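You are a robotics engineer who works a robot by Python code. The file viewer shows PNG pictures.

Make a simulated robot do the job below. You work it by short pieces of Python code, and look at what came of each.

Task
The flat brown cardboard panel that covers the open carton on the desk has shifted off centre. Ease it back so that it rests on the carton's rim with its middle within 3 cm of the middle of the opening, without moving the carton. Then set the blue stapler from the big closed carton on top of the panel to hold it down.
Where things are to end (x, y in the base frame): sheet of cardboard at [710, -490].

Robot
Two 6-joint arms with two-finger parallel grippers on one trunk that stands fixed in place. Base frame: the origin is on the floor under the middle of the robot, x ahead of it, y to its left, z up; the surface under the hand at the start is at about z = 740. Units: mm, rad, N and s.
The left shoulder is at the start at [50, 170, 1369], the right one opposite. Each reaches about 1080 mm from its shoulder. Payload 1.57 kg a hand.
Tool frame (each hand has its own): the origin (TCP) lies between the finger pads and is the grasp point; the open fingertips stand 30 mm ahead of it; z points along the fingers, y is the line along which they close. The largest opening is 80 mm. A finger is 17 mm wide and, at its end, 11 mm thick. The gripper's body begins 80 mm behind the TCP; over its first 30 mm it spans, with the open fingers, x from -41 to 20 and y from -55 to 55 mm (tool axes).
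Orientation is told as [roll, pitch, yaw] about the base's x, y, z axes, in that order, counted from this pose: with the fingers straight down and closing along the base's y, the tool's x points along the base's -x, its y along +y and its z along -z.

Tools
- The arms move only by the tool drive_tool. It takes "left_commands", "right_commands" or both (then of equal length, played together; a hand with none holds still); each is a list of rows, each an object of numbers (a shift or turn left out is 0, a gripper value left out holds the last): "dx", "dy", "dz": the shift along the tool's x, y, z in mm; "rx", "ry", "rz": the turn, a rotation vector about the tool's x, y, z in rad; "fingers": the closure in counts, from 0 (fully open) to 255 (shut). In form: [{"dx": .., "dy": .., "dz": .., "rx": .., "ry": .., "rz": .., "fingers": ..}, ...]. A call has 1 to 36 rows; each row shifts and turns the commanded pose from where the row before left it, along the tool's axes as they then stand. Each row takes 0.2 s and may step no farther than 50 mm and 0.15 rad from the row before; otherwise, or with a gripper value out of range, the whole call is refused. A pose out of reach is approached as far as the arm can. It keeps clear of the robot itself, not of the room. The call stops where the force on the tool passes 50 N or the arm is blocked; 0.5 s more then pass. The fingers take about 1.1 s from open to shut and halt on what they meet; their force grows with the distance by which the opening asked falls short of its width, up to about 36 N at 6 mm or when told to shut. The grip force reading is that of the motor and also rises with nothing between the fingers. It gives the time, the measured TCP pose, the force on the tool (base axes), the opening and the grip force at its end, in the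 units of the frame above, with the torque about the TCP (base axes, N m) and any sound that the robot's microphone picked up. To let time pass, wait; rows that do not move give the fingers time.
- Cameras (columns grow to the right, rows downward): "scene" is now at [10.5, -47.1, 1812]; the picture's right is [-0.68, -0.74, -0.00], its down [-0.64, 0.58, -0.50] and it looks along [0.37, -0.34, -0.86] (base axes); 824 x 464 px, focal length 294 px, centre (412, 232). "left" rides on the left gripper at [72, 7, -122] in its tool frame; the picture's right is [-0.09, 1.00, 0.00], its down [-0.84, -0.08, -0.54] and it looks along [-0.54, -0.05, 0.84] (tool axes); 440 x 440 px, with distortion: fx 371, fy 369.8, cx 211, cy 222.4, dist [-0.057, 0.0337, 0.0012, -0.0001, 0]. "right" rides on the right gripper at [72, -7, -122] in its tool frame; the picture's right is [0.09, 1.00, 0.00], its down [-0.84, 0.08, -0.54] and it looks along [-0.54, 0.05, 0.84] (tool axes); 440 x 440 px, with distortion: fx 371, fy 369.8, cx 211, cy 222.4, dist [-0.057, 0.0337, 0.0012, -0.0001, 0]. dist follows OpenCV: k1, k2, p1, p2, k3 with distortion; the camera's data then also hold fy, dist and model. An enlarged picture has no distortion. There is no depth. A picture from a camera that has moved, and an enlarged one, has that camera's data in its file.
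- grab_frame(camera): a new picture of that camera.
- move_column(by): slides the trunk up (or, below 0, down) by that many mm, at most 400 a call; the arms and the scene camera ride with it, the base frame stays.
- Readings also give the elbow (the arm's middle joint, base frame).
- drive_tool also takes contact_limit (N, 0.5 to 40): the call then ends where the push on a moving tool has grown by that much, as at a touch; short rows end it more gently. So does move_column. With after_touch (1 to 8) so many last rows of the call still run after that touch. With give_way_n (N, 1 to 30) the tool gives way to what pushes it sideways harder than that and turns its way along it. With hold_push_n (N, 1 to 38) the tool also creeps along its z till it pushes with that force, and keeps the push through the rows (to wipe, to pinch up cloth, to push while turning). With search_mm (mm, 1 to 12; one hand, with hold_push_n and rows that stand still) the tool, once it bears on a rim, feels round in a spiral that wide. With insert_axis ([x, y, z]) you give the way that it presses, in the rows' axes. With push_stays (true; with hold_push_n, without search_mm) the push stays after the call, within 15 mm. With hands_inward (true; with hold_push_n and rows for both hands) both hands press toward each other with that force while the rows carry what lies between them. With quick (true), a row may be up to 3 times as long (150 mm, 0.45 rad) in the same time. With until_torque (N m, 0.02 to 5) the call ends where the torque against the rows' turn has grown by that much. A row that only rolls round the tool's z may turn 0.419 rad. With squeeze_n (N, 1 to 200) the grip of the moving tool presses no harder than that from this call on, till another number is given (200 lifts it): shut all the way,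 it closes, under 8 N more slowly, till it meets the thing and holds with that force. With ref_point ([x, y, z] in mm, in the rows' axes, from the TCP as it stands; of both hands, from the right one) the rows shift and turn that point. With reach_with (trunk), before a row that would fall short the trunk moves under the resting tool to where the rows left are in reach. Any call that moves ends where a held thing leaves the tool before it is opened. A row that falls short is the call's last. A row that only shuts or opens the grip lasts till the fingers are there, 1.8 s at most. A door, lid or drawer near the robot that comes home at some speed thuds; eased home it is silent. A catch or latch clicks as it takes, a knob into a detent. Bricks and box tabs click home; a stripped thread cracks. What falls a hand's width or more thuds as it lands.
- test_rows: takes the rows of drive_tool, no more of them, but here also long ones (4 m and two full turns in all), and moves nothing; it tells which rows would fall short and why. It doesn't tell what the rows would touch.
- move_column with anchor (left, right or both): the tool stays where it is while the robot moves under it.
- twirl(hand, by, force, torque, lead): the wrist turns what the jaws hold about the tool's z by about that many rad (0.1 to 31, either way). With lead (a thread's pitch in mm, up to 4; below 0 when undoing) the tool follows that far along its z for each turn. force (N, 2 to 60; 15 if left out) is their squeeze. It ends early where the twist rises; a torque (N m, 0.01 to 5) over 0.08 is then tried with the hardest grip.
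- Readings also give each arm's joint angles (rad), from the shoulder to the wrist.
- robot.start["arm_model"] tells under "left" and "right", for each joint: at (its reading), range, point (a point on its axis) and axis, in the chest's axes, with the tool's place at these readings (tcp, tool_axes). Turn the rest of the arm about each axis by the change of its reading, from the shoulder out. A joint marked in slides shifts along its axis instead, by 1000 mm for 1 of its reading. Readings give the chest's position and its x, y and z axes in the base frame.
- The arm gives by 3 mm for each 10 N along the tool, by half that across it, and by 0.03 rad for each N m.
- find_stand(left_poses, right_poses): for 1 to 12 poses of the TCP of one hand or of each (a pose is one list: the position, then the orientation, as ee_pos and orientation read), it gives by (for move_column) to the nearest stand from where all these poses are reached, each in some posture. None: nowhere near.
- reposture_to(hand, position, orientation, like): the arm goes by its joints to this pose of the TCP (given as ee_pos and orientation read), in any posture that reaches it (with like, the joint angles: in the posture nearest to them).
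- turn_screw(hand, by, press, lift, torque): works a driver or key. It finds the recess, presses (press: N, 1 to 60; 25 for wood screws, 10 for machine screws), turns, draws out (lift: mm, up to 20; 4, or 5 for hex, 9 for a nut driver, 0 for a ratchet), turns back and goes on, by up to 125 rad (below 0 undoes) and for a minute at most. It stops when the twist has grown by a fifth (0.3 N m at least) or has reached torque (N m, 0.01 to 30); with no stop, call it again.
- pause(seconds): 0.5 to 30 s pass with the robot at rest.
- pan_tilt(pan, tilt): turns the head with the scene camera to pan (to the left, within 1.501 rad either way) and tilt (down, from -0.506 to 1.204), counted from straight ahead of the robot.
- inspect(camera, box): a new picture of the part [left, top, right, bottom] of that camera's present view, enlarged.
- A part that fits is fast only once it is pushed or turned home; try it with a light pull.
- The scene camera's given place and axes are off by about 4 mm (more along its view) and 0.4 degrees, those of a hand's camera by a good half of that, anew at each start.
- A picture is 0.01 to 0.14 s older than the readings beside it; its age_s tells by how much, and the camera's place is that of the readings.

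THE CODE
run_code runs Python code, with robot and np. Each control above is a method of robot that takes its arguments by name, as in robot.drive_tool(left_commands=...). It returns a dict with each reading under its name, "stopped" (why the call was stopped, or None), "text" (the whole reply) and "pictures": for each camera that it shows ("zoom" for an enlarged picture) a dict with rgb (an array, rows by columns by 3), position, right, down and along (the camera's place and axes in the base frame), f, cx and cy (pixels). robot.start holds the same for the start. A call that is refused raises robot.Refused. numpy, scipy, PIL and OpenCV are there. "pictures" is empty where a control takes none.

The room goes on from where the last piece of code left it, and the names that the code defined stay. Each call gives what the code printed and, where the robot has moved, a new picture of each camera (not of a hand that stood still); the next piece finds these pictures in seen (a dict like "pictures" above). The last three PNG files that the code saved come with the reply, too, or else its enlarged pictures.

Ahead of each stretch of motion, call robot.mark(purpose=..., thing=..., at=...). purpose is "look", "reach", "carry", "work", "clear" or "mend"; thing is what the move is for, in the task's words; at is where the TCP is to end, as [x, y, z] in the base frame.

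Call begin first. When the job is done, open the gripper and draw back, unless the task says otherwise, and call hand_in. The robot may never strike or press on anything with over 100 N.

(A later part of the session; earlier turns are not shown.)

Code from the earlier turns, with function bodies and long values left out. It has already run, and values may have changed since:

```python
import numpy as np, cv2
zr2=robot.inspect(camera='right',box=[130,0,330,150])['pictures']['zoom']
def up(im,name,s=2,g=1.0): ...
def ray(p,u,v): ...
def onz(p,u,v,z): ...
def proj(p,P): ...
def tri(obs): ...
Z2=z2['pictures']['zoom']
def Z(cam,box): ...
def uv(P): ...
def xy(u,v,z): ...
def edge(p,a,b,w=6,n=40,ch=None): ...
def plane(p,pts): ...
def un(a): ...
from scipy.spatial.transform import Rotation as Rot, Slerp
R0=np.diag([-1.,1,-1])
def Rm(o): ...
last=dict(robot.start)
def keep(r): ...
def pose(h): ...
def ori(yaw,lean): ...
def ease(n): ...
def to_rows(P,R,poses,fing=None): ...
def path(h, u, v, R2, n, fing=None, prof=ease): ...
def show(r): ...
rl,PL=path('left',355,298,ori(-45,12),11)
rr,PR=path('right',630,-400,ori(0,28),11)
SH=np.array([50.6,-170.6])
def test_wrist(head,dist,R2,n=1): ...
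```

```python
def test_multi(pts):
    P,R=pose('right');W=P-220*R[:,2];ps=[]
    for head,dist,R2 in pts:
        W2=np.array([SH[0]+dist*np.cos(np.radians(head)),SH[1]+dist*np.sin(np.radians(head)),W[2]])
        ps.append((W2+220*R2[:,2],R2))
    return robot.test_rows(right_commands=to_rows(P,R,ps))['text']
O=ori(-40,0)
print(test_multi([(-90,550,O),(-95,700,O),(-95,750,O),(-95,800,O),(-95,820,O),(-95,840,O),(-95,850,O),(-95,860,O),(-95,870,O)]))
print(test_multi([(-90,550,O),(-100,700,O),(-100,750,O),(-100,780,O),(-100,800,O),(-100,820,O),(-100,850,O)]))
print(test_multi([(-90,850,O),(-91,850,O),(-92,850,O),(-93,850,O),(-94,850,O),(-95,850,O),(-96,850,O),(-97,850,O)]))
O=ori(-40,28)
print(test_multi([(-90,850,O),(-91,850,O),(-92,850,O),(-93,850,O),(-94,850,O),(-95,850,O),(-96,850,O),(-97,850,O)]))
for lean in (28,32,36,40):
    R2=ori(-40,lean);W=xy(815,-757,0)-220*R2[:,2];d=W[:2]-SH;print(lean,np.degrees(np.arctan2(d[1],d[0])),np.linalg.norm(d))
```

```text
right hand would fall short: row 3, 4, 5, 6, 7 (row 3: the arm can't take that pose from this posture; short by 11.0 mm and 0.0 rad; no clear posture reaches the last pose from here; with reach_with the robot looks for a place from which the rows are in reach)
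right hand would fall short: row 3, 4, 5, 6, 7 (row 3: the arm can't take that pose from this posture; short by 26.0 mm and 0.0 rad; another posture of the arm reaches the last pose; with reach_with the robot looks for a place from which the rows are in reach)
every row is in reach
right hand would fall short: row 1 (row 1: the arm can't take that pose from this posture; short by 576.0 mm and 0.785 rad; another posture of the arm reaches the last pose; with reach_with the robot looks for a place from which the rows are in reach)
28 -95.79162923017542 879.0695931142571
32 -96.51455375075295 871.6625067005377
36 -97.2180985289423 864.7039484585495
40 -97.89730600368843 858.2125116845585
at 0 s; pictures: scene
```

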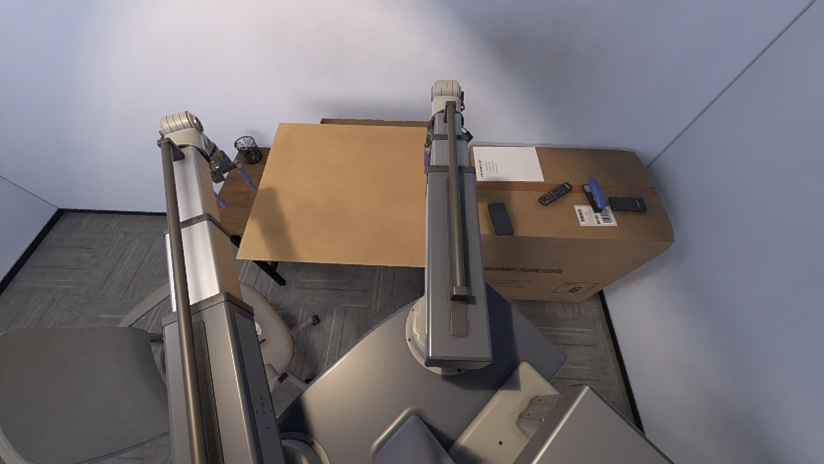

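```python
def chain(h,steps):
    P0,R0_=pose(h);P,R=P0,R0_;ps=[]
    for u,v,R2,n in steps:
        W=P-220*R[:,2];W2=xy(u,v,0)-220*R2[:,2];W2[2]=W[2]
        sl=Slerp([0,1],Rot.from_matrix([R,R2]))
        for s in ease(n):
            Rs=sl(min(s,1)).as_matrix();ps.append((W+(W2-W)*s+220*Rs[:,2],Rs))
        P,R=ps[-1]
    return to_rows(P0,R0_,ps)
for lean in (32,35,38,42):
  for n in (12,16):
    rows=chain('right',[(630,-400,ori(0,28),11),(805,-759,ori(-40,lean),n)])
    print(lean,n,robot.test_rows(right_commands=rows)['text'][:250])
```

```text
32 12 right hand would fall short: row 16 (row 16: the arm can't take that pose from this posture; short by 21.0 mm and 0.035 rad; no clear posture reaches the last pose from here; with reach_with the robot looks for a place from which the rows are in reac
32 16 every row is in reach
35 12 right hand would fall short: row 16 (row 16: the arm can't take that pose from this posture; short by 21.0 mm and 0.035 rad; another posture of the arm reaches the last pose; with reach_with the robot looks for a place from which the rows are in reac
35 16 right hand would fall short: row 25 (row 25: the arm is stretched; short by 11.0 mm and 0.017 rad; another posture of the arm reaches the last pose; with reach_with the robot looks for a place from which the rows are in reach)
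38 12 right hand would fall short: row 16 (row 16: the arm can't take that pose from this posture; short by 21.0 mm and 0.035 rad; another posture of the arm reaches the last pose; with reach_with the robot looks for a place from which the rows are in reac
38 16 right hand would fall short: row 25 (row 25: the arm is stretched; short by 11.0 mm and 0.017 rad; another posture of the arm reaches the last pose; with reach_with the robot looks for a place from which the rows are in reach)
42 12 right hand would fall short: row 16 (row 16: the arm can't take that pose from this posture; short by 21.0 mm and 0.035 rad; another posture of the arm reaches the last pose; with reach_with the robot looks for a place from which the rows are in reac
42 16 every row is in reach
at 0 s; pictures: scene
```

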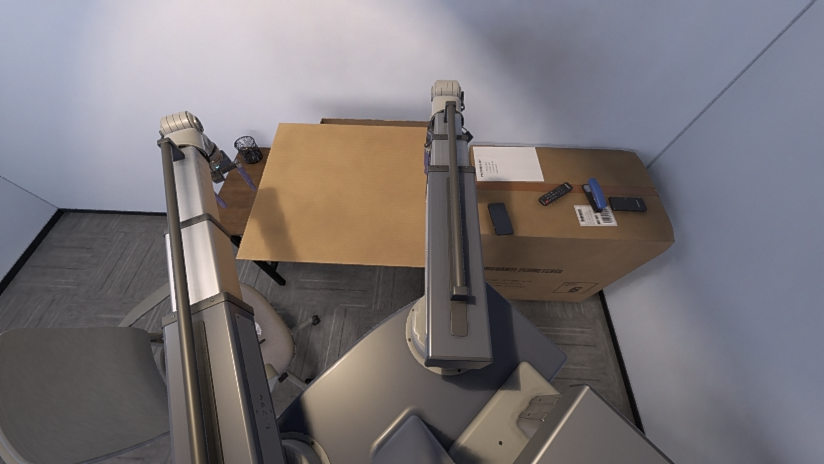

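```python
rl,PL=path('left',355,298,ori(-45,12),11);rr,PR=path('right',630,-400,ori(0,28),11)
robot.mark(purpose='reach',thing='cardboard panel',at=[float(a) for a in PL])
r=robot.drive_tool(left_commands=rl,right_commands=rr);show(r)
```

```text
t 3.4 stopped None
left uvz [ 355.9  296.8 1153.2] ori [0.0, -0.206, -0.789] F [0.6, 0.9, 0.0] T [-0.04, 0.01, -0.01] w 80.1 0.1
right uvz [ 628.8 -401.1 1174. ] ori [-0.003, -0.488, 0.001] F [-0.6, -0.4, -0.2] T [0.05, -0.01, 0.02] w 79.9 0.2
at 3 s; pictures: scene, right, left
```

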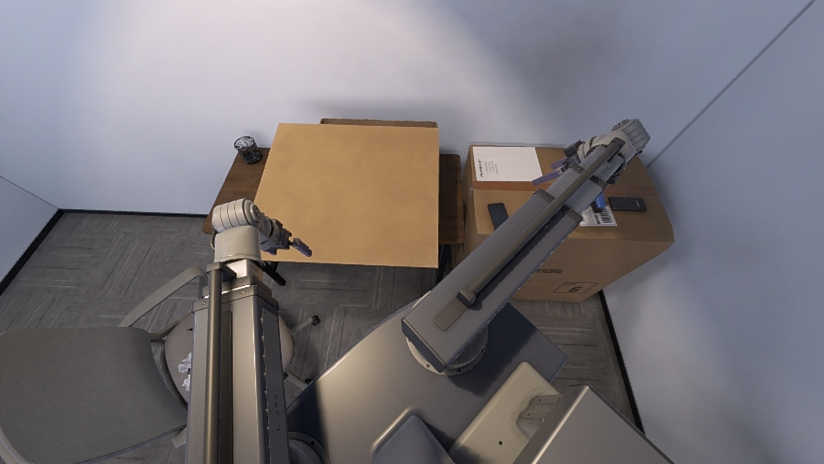

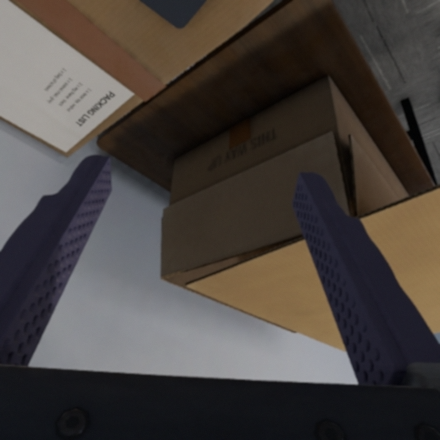

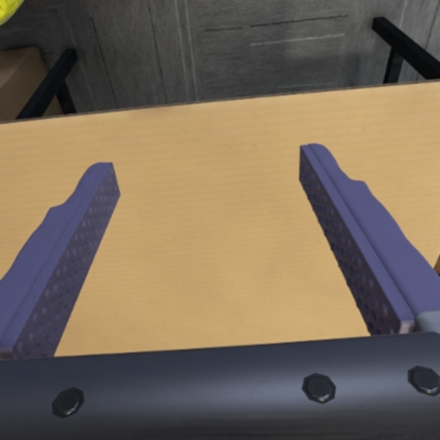

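```python
S1=dict(seen)
r1=Z('right',[140,60,440,360]); l1=Z('left',[0,0,440,440]); s1=Z('scene',[220,105,480,280])
up(r1['rgb'],'a.png',2,0.6);up(l1['rgb'],'b.png',2,0.9);up(s1['rgb'],'c.png',1.5,1)
print(l1['position'],r1['position'],s1['position'])
```

```text
[ 399.6   32.  1257.8] [  40.7 -735.1 1246.3] [   9.   -47.5 1812.2]
at 3 s; pictures: a.png, b.png, c.png
```

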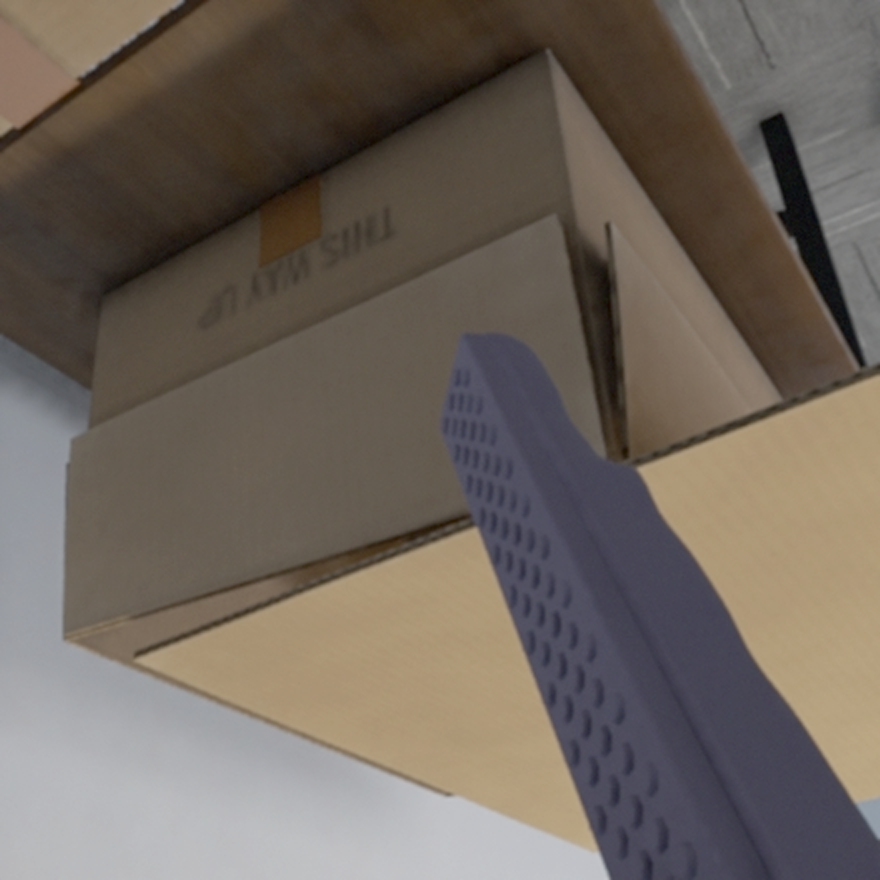

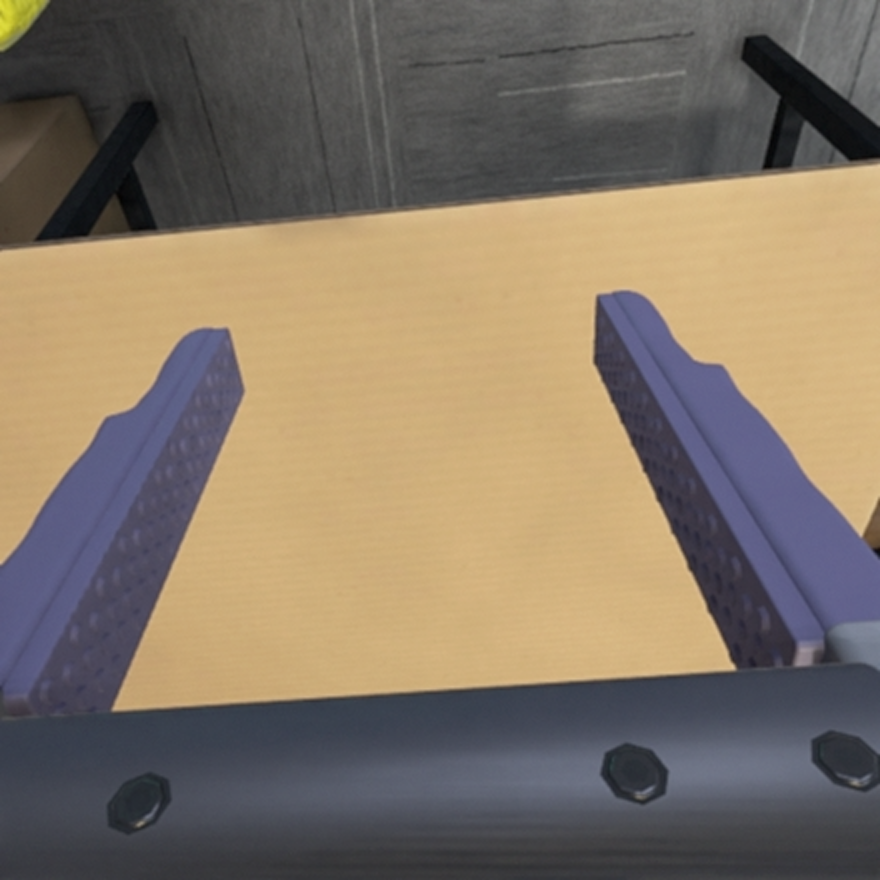

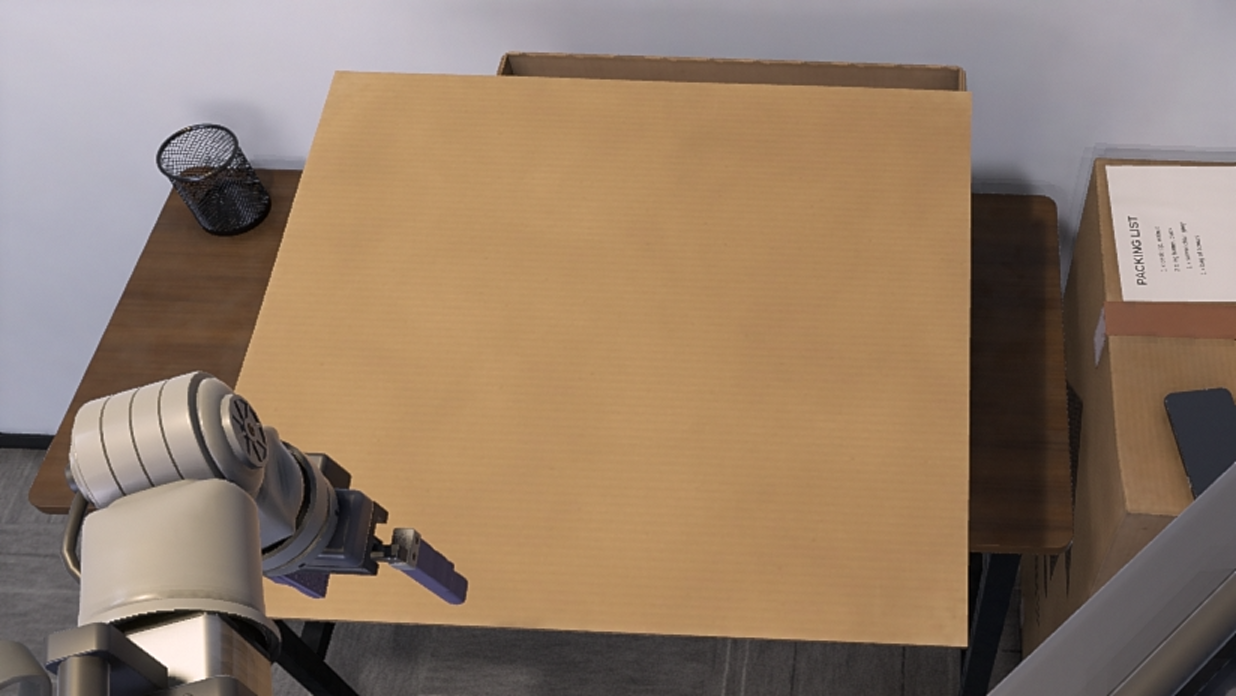

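```python
def h2(u,v,s=2): return ((u+.5)/s-.5,(v+.5)/s-.5)
X,e=tri([(r1,*h2(135,657)),(s1,*h2(972,92,1.5))]);print('panel FR',uv(X),e)
X,e=tri([(r1,*h2(68,640)),(s1,*h2(963,66,1.5))]);print('carton FR',uv(X),e)
X,e=tri([(r1,*h2(452,796)),(s1,*h2(509,52,1.5))]);print('carton FL',uv(X),e)
print('bottom',uv(onz(r1,*h2(547,48),740)),uv(onz(r1,*h2(103,295),740)))
X,e=tri([(r1,*h2(547,48)),(zr2,*h2(358,253))]);print('carton NR bottom',uv(X),e)
eN1=edge(s1,(200,414),(640,430),w=4);nN1,_=plane(s1,eN1)
eNl=edge(l1,(10,124),(430,83),w=4);nNl,_=plane(l1,eNl)
for v in (-95,100,300,520):
    A=np.array([nN1,nNl,xy(0,1,0)]);b=np.array([nN1@s1['position'],nNl@l1['position'],v]);print('near edge',uv(np.linalg.solve(A,b)))
for z in (1000,1008,1016): print(z,uv(onz(l1,*eNl[5],z)),uv(onz(l1,*eNl[-5],z)),'NR',uv(onz(s1,*h2(967,646,1.5),z)))
r2=Z('right',[150,200,330,310]);up(r2['rgb'],'a.png',2,0.55)
r3=Z('right',[310,120,400,240]);up(r3['rgb'],'b.png',2,0.55)
```

```text
panel FR [ 954.2  -91.1 1041.9] [array([ 1.2, -1.3]), array([ 0.4, -1.3])]
carton FR [1021.8  -84.1 1015.9] [array([ 0.7, -0.8]), array([ 0.3, -0.8])]
carton FL [1016.8  377.  1019. ] [array([-0.3,  0.3]), array([-0. ,  0.6])]
bottom [680.1 -82.2 740. ] [1032.5  -81.3  740. ]
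carton NR bottom [680.5 -83.2 741.1] [array([-0.6,  0.3]), array([ 1.1, -0.5])]
near edge [414.6 -95.  948.7]
near edge [426.  100.  924.3]
near edge [437.6 300.  899.3]
near edge [450.4 520.  871.9]
1000 [ 388.1  183.8 1000. ] [ 387.2  428.7 1000. ] NR [ 393.2  -88.1 1000. ]
1008 [ 384.1  187.6 1008. ] [ 383.2  424.9 1008. ] NR [ 389.7  -87.5 1008. ]
1016 [ 380.2  191.3 1016. ] [ 379.3  421.  1016. ] NR [ 386.2  -86.9 1016. ]
at 3 s; pictures: a.png, b.png
```

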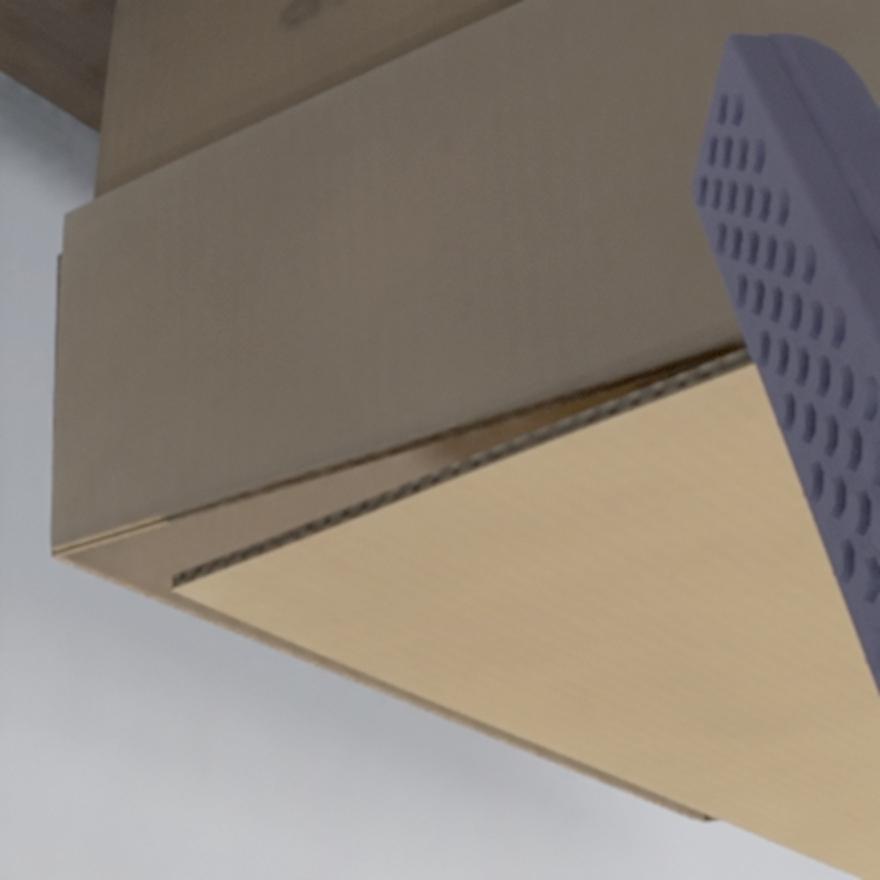

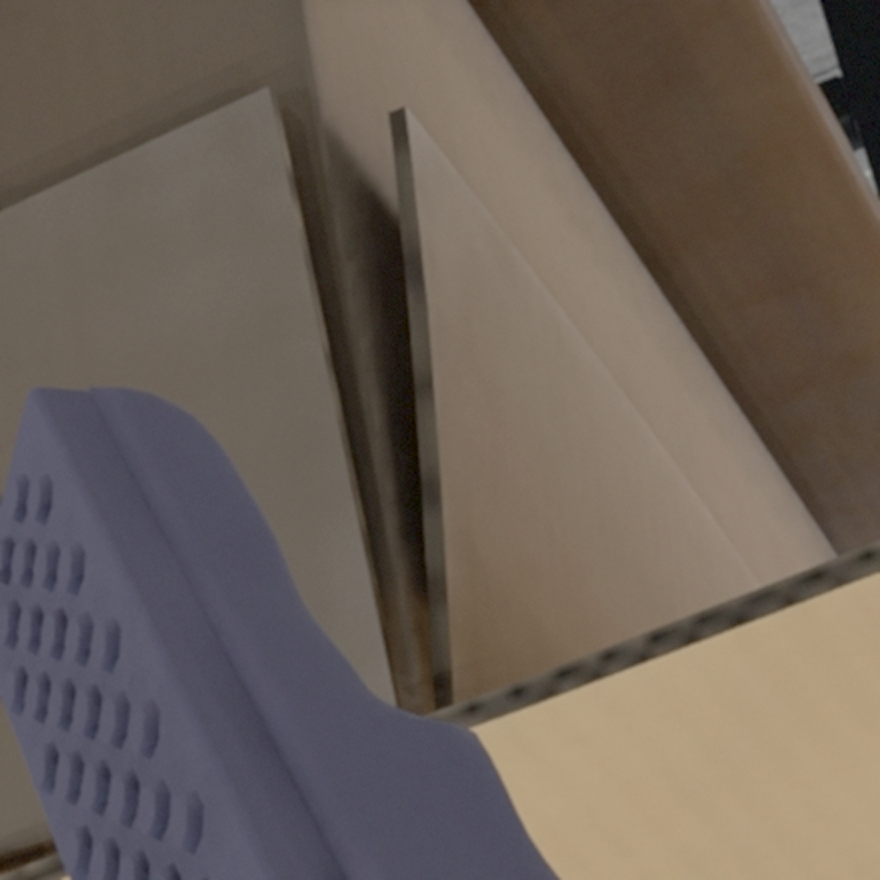

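```python
P,_=pose('left')
robot.mark(purpose='reach',thing='cardboard panel',at=[float(P[0]),float(P[1]),float(P[2]-155)])
r=robot.move_column(by=-155);show(r)
```

```text
t 5.7 stopped None
left uvz [355.6 297.8 998.5] ori [0.0, -0.208, -0.789] F [-0.1, -0.3, -0.7] T [-0.01, -0.03, -0.03] w 80.1 0.1
right uvz [ 630.2 -402.3 1018.2] ori [-0.003, -0.49, 0.001] F [-0.2, 0.0, 1.1] T [-0.01, -0.01, 0.01] w 79.9 0.0
at 6 s; pictures: scene, right, left
```

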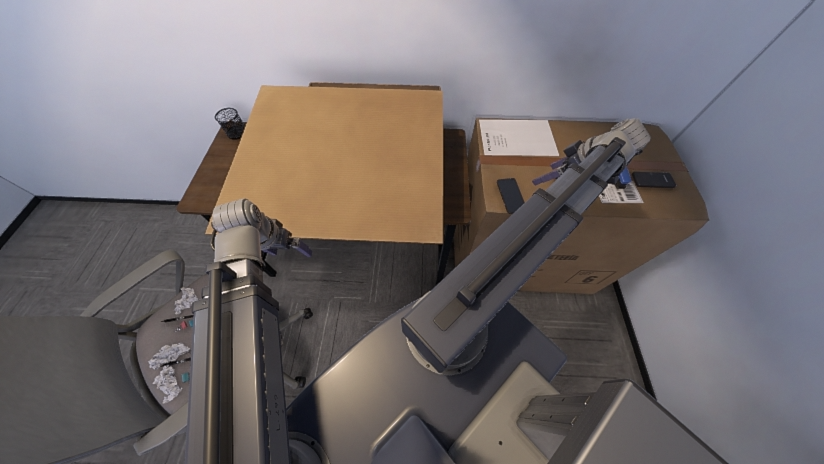

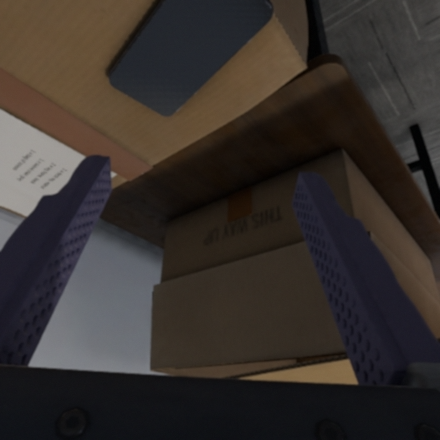

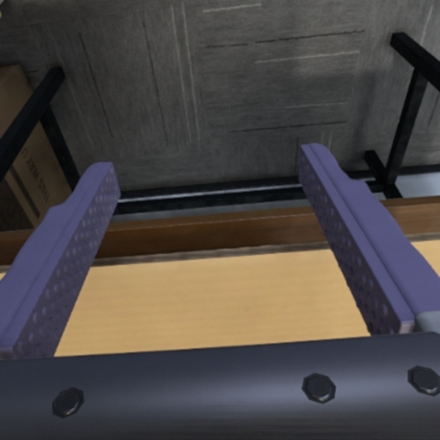

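```python
S2=dict(seen)
l2=Z('left',[0,0,440,440]); s2=Z('scene',[190,70,470,260]); rA=Z('right',[130,120,440,400])
e2=edge(l2,(105,266),(320,249),w=5);n2,res=plane(l2,e2);print(res)
for v in (250,300,350):
    A=np.array([n2,nNl,xy(0,1,0)]);b=np.array([n2@l2['position'],nNl@l1['position'],v]);print('near edge',uv(np.linalg.solve(A,b)))
up(s2['rgb'],'c.png',1.5,1);up(rA['rgb'],'a.png',2,0.55)
```

```text
[-0.1 -0.1 -0.1 -0.2 -0.  -0.1 -0.1 -0.1 -0.   0.1  0.1  0.   0.1  0.1
  0.1  0.   0.1 -0.  -0.   0.1  0.1  0.2  0.1 -0.   0.   0.1  0.   0.1
  0.1  0.1 -0.1  0.1 -0.1 -0.   0.   0.  -0.1 -0.2 -0.1 -0.2]
near edge [393.2 250.  989.3]
near edge [392.9 300.  989.5]
near edge [392.6 350.  989.7]
at 6 s; pictures: c.png, a.png
```

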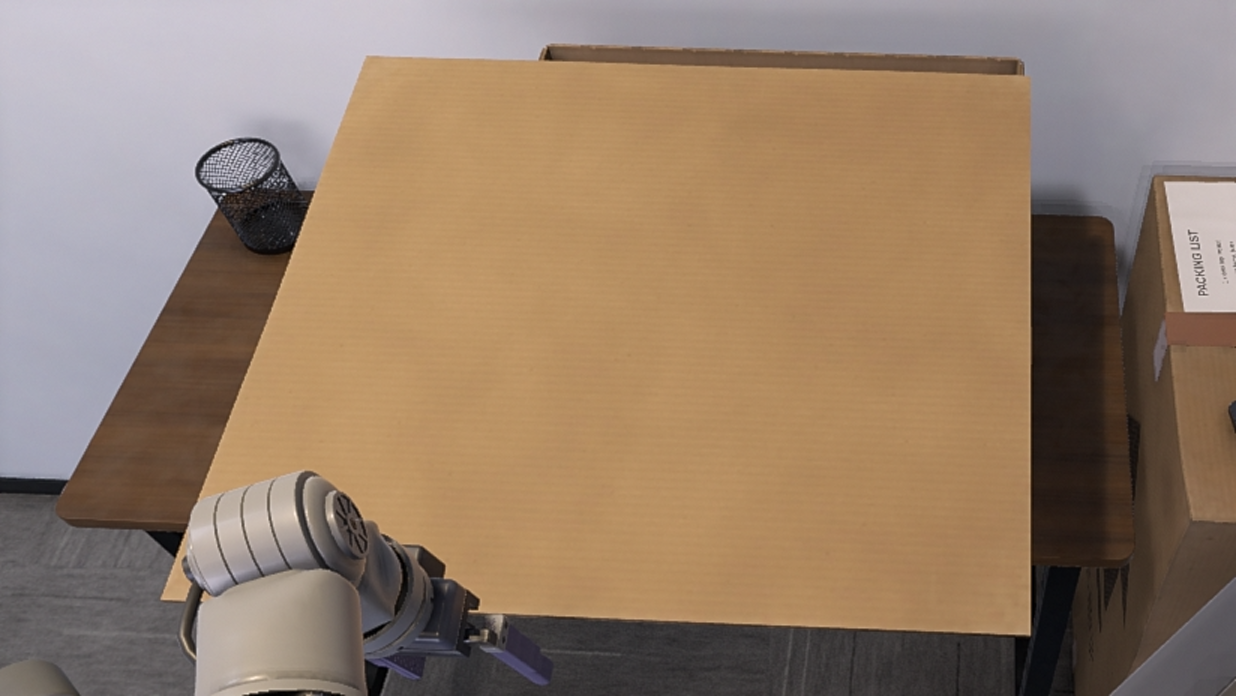

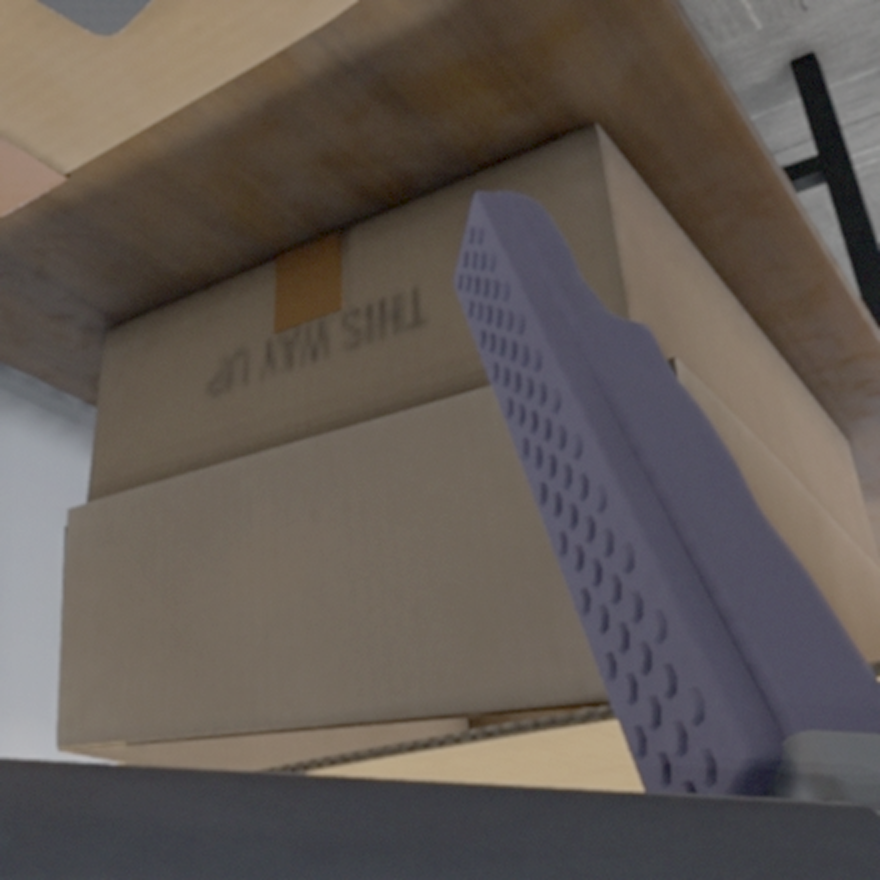

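```python
def poly(h,pts,step):
    P,R=pose(h);ps=[];Q=P.copy()
    for u,v in pts:
        T=xy(u,v,P[2]);n=max(1,int(np.ceil(np.linalg.norm(T-Q)/step)))
        ps+=[(Q+(T-Q)*(i+1)/n,R) for i in range(n)];Q=T
    return to_rows(P,R,ps),Q
rows,Q=poly('left',[(370,311),(380,314),(485,276)],5)
print(len(rows),robot.test_rows(left_commands=rows)['text'])
robot.mark(purpose='work',thing='cardboard panel',at=[float(a) for a in Q])
r=robot.drive_tool(left_commands=rows,contact_limit=3.5);show(r)
s3=Z('scene',[190,50,490,260]); rB=Z('right',[130,120,440,400])
up(s3['rgb'],'c.png',1.5,1);up(rB['rgb'],'a.png',2,0.55)
```

```text
30 every row is in reach
t 12.1 stopped None
left uvz [484.8 278.6 997.8] ori [0.0, -0.208, -0.79] F [-0.9, 1.4, -0.7] T [-0.01, 0.0, -0.03] w 80.1 0.1
right uvz [ 630.5 -402.3 1017.9] ori [-0.003, -0.49, 0.001] F [0.7, 0.2, -0.5] T [0.02, -0.02, -0.01] w 79.9 0.1
at 12 s; pictures: scene, left, c.png, a.png
```

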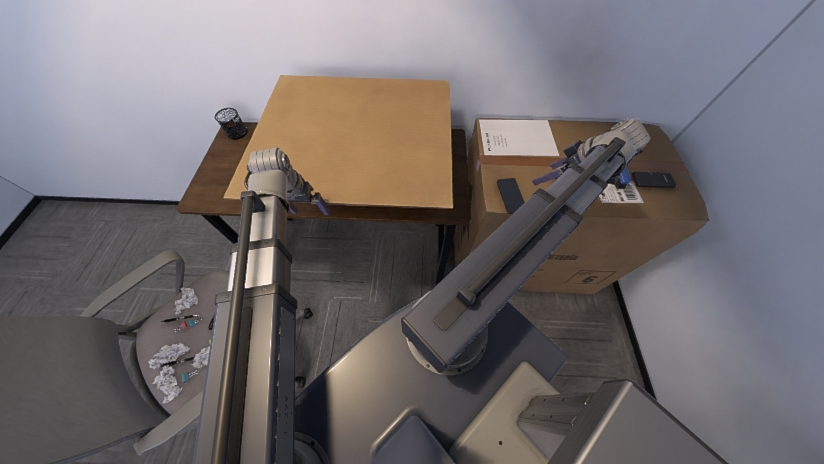

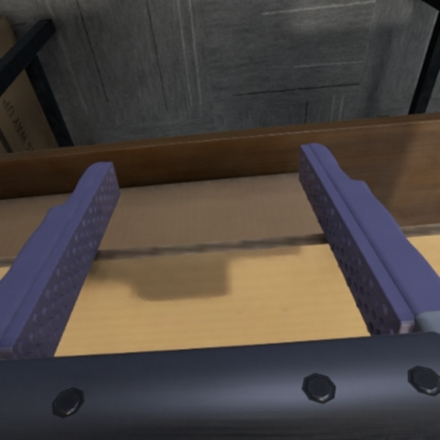

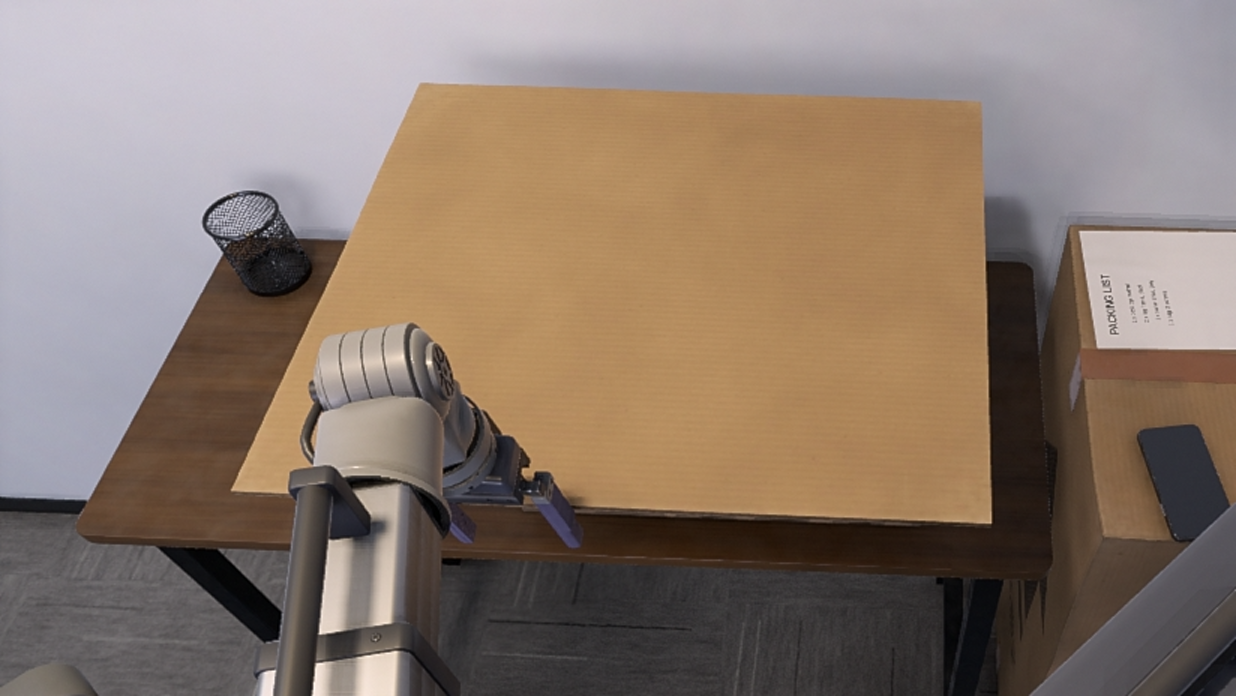

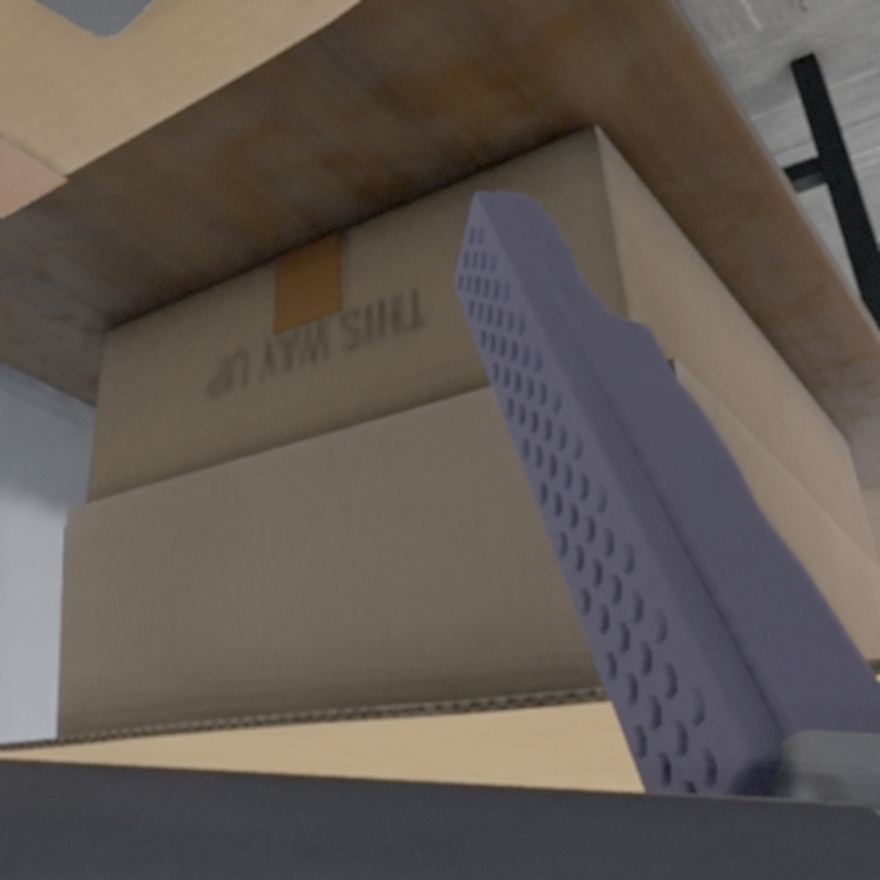

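```python
c3=[h2(*q,1.5) for q in [(420,83),(981,101),(991,522),(231,489.5)]]
for z in (1012,1018,1024):
    C=np.array([uv(onz(s3,*q,z)) for q in c3]);print(z,C[:,:2].tolist().__repr__()[:0],C[:,:2].ravel(),'centre',C.mean(0))
# right edge from right cam
eRb=edge(rB,(10,374),(290,350),w=4);nRb,res=plane(rB,eRb)
eRs=edge(s3,h2(982,115,1.5),h2(991,510,1.5),w=4);nRs,res=plane(s3,eRs)
for u in (650,800,1000):
    A=np.array([nRb,nRs,xy(1,0,0)]);b=np.array([nRb@rB['position'],nRs@s3['position'],u]);print('right edge',uv(np.linalg.solve(A,b)))
print('carton bottom',[uv(onz(rB,*h2(*q),740)) for q in [(596,124),(108,328),(849,437)]])
```

```text
1012  [1063.9  504.2 1056.3 -118.9  495.1 -115.   501.4  508.9] centre [ 779.2  194.8 1012. ]
1018  [1054.4  499.2 1046.9 -118.1  490.9 -114.2  497.1  503.9] centre [ 772.3  192.7 1018. ]
1024  [1044.8  494.3 1037.4 -117.2  486.6 -113.4  492.8  498.9] centre [ 765.4  190.7 1024. ]
right edge [ 650.  -115.5 1020.7]
right edge [ 800.  -116.4 1020.7]
right edge [1000.  -117.5 1020.8]
carton bottom [array([680.7, -78.5, 740. ]), array([1033.6,  -78.2,  740. ]), array([677., 396., 740.])]
at 12 s; pictures: none, as the robot has not moved
```

```python
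rows,Q=poly('left',[(562.5,240)],5)
robot.mark(purpose='work',thing='cardboard panel',at=[float(a) for a in Q])
r=robot.drive_tool(left_commands=rows,contact_limit=3.5);show(r)
s4=Z('scene',[190,50,490,260]); rC=Z('right',[130,120,440,400])
up(s4['rgb'],'c.png',1.5,1);up(rC['rgb'],'a.png',2,0.55)
```

```text
t 16.4 stopped None
left uvz [561.9 239.6 997.9] ori [0.0, -0.208, -0.789] F [-0.6, 0.4, -0.3] T [-0.01, -0.05, 0.0] w 80.1 0.1
right uvz [ 630.2 -402.3 1017.9] ori [-0.003, -0.49, 0.001] F [0.4, -1.3, 1.0] T [0.0, -0.05, 0.02] w 79.9 0.0
at 16 s; pictures: scene, left, c.png, a.png
```

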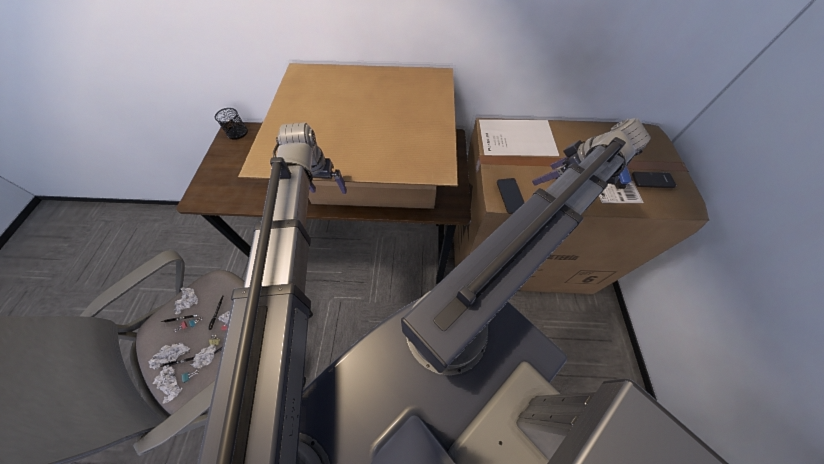

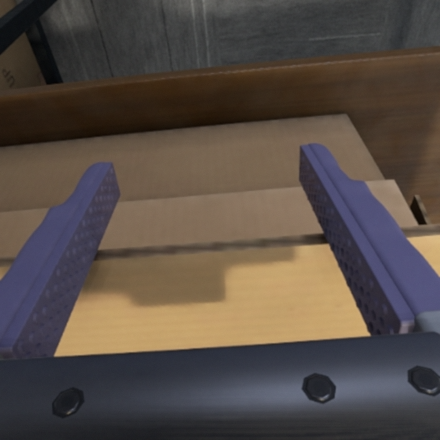

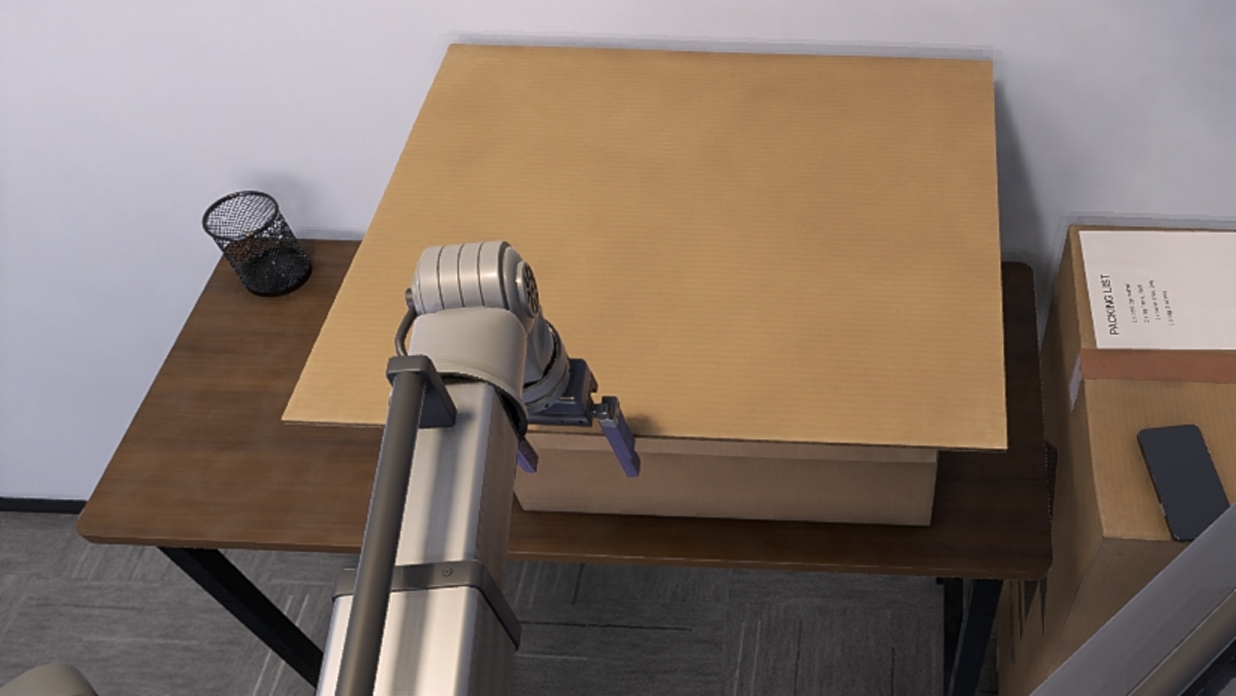

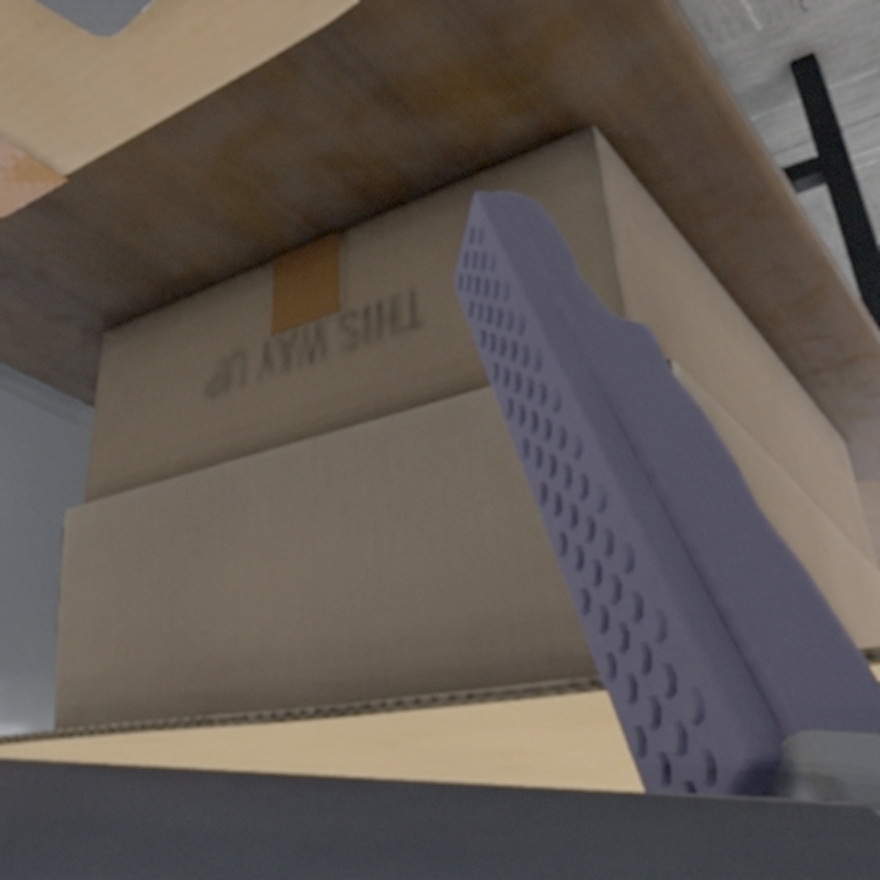

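```python
c4=[h2(*q,1.5) for q in [(450,44),(992,61),(1007,447),(282,419)]]
for z in (1016,1020):
    C=np.array([uv(onz(s4,*q,z)) for q in c4]);print(z,C[:,:2].ravel(),'centre',C.mean(0),xy(*C.mean(0)))
print('carton bottom (right cam)',[uv(onz(rC,*h2(*q),740)) for q in [(594,125),(105,330),(847,438)]])
print('carton bottom (scene)',[uv(onz(s4,*h2(*q,1.5),740)) for q in [(522,510),(930,526)]],'left cam',uv(onz(seen['left'],347,114,740)))
# stapler from the earlier scene view, and the big carton's top from two cameras
X,e=tri([(S1['right'],135,93),(Z2,113,176)]);print('A4 corner',uv(X),e)
X,e=tri([(S1['right'],67,153),(Z2,101,77)]);print('A4 corner',uv(X),e)
for n in (14,16,18):
  for lean in (33,35):
    rl,PL=path('left',380,240,None,n);rr,PR=path('right',803,-759,ori(-40,lean),n)
    print(n,lean,robot.test_rows(left_commands=rl,right_commands=rr)['text'][:200])
```

```text
1016 [1133.4  486.6 1125.4 -132.4  569.8 -130.   574.5  489.2] centre [ 850.8  178.4 1016. ] [ 727.7 -475.5 1016. ]
1020 [1126.6  483.4 1118.6 -131.7  566.5 -129.4  571.1  486. ] centre [ 845.7  177.1 1020. ] [ 723.2 -472.8 1020. ]
carton bottom (right cam) [array([681.6, -78.2, 740. ]), array([1037.5,  -77.3,  740. ]), array([678.6, 397.3, 740. ])]
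carton bottom (scene) [array([681.5, 388.3, 740. ]), array([678.8, -82.4, 740. ])] left cam [674.6 380.8 740. ]
A4 corner [ 911.7 -278.2  794.2] [array([ 0.7, -1.1]), array([ 0.1, -1.3])]
A4 corner [1115.3 -271.2  804.4] [array([ 1.3, -1.3]), array([ 0.7, -2.1])]
14 33 every row is in reach
14 35 every row is in reach
16 33 every row is in reach
16 35 every row is in reach
18 33 every row is in reach
18 35 every row is in reach
at 16 s; pictures: scene
```

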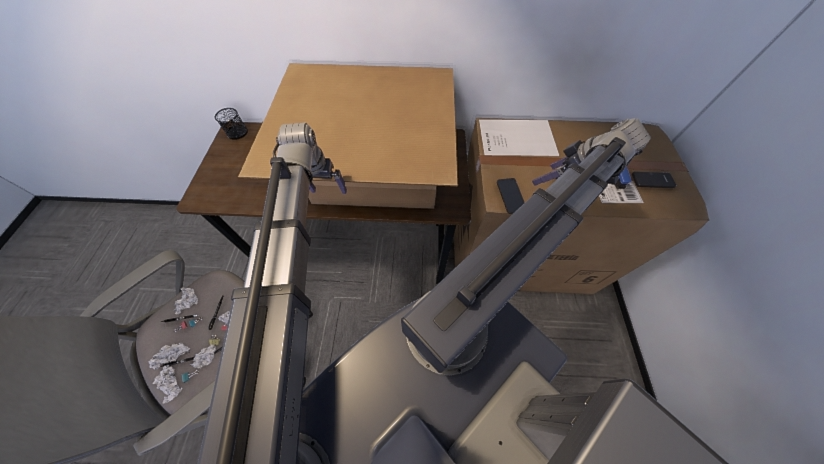

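```python
from scipy.interpolate import CubicSpline
def spline(h,wps,n):
    # wps: (u,v,yaw,lean) after the present pose; the wrist keeps its height
    P,R=pose(h);Wz=(P-220*R[:,2])[2];o=last[h+'_orientation'];q=uv(P)
    A=np.array([[q[0],q[1],np.degrees(o[2]),-np.degrees(o[1])]]+[list(w) for w in wps],float)
    s=np.r_[0,np.cumsum(np.linalg.norm(np.diff(A[:,:2],axis=0),axis=1))]
    cs=CubicSpline(s,A,bc_type='natural');ps=[];L=[]
    for k in ease(n):
        u,v,yw,ln=cs(k*s[-1]);R2=ori(yw,ln);ps.append((xy(u,v,Wz+220*R2[2,2]),R2));L.append(uv(ps[-1][0]))
    return to_rows(P,R,ps),ps[-1][0],np.array(L)
rows,Q,L=spline('left',[(545,255,-45,12.3),(530,310,-45,13),(526,430,-45,16),(548,518,-45,20),(625,542,-45,24),(720,536,-45,27.5),(805,522,-45,30)],19)
for i,rw in enumerate(rows):
    if i>=3: rw['fingers']=255
print(L);print(max(np.linalg.norm([r['dx'],r['dy'],r['dz']]) for r in rows))
t=robot.test_rows(left_commands=rows)['text'];print(t)
if t.startswith('every'):
    robot.mark(purpose='reach',thing='cardboard panel',at=[float(a) for a in Q])
    r=robot.drive_tool(left_commands=rows);show(r)
    s5=Z('scene',[190,50,490,260]);up(s5['rgb'],'c.png',1.5,1)
```

```text
[[ 552.9  246.9  998.1]
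 [ 542.2  259.   998.3]
 [ 534.2  278.7  998.5]
 [ 530.4  305.7  998.7]
 [ 528.1  336.4  999.2]
 [ 526.5  369.6  999.8]
 [ 525.8  406.  1000.9]
 [ 526.5  447.1 1002.3]
 [ 532.5  489.3 1004.3]
 [ 552.1  521.7 1006.8]
 [ 588.3  537.6 1009.7]
 [ 629.8  542.2 1012.5]
 [ 667.4  541.7 1014.9]
 [ 700.6  538.6 1016.9]
 [ 730.2  534.5 1018.6]
 [ 756.   530.4 1020. ]
 [ 777.3  526.8 1021.1]
 [ 793.7  524.  1022. ]
 [ 805.   522.  1022.6]]
42.68724564074332
every row is in reach
t 20.8 stopped None
left uvz [ 805.3  524.1 1022.4] ori [0.003, -0.523, -0.783] F [-1.0, 0.2, 0.2] T [0.0, -0.02, 0.01] w 0.0 25.2
right uvz [ 630.1 -402.  1018.3] ori [-0.005, -0.488, 0.0] F [0.6, 0.3, 0.6] T [-0.02, 0.0, 0.0] w 79.9 0.1
at 21 s; pictures: scene, left, c.png
```

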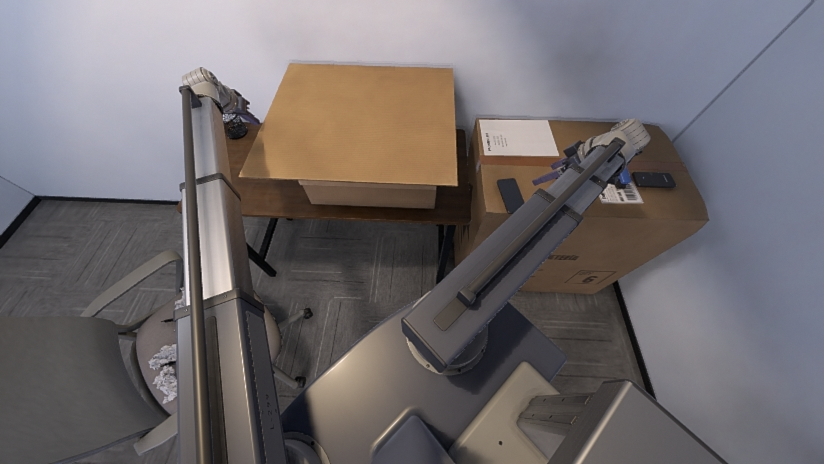

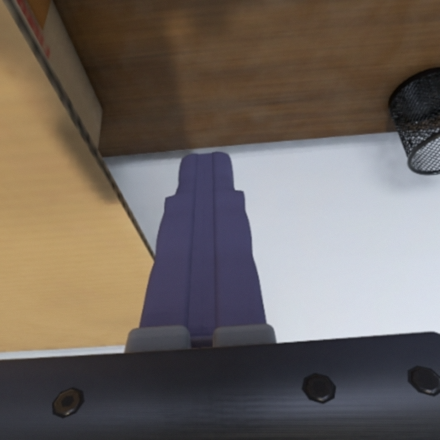

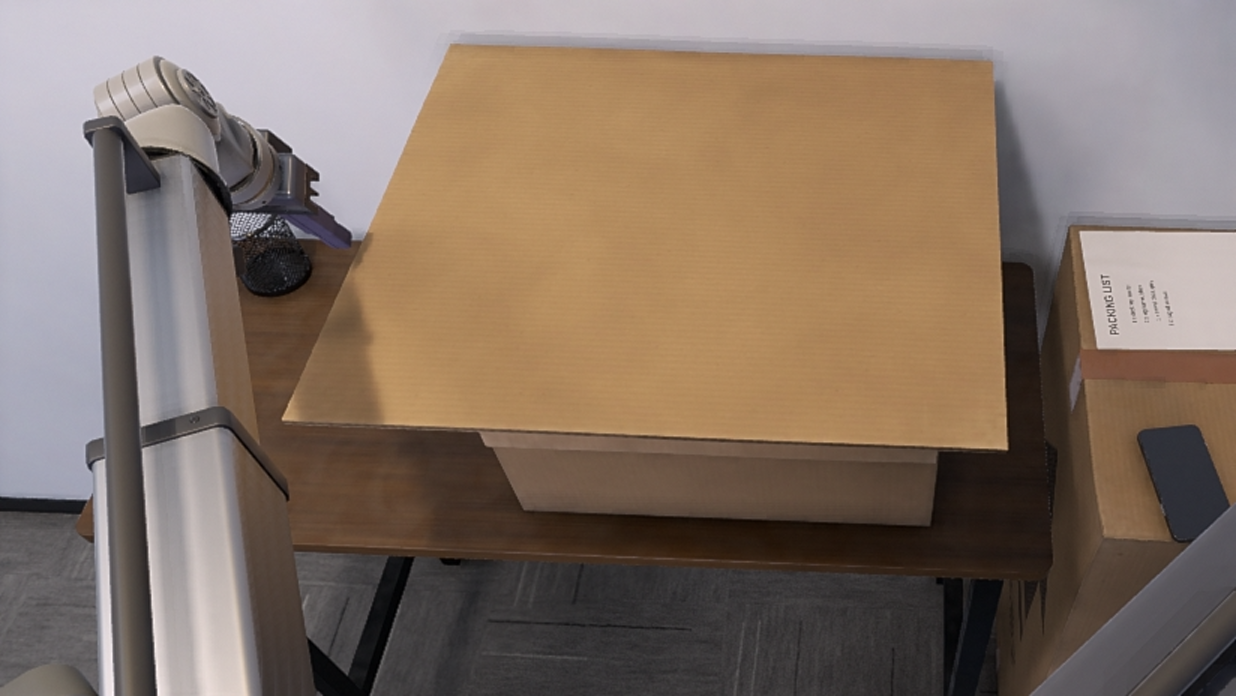

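```python
l5=seen['left']
E=[uv(onz(l5,*q,1018)) for q in [(8,10),(100,166),(152,257)]];print(E)
ve=float(np.mean([e[1] for e in E]))
if abs(ve-487)<8:
    rows,Q=poly('left',[(805,(ve+487)/2-25+11.5)],4)
    robot.mark(purpose='work',thing='cardboard panel',at=[float(a) for a in Q])
    r=robot.drive_tool(left_commands=rows,contact_limit=3.5);show(r)
    s6=Z('scene',[190,50,490,260]);up(s6['rgb'],'c.png',1.5,1)
```

```text
[array([ 723. ,  488.7, 1018. ]), array([ 776.7,  489. , 1018. ]), array([ 856.8,  488.5, 1018. ])]
t 23.3 stopped stopped in row 10 (left hand): the force on the tool changed by as much as was asked; the commanded pose now lies on the row's line, as far along as the tool got
left uvz [ 805.   492.4 1022.3] ori [0.001, -0.52, -0.784] F [-0.6, -1.2, -0.1] T [-0.04, -0.05, -0.05] w 0.0 25.3
right uvz [ 630.2 -402.1 1018.3] ori [-0.005, -0.488, 0.0] F [0.1, -0.3, -0.4] T [-0.03, 0.01, 0.04] w 79.9 0.1
at 23 s; pictures: scene, left, c.png
```

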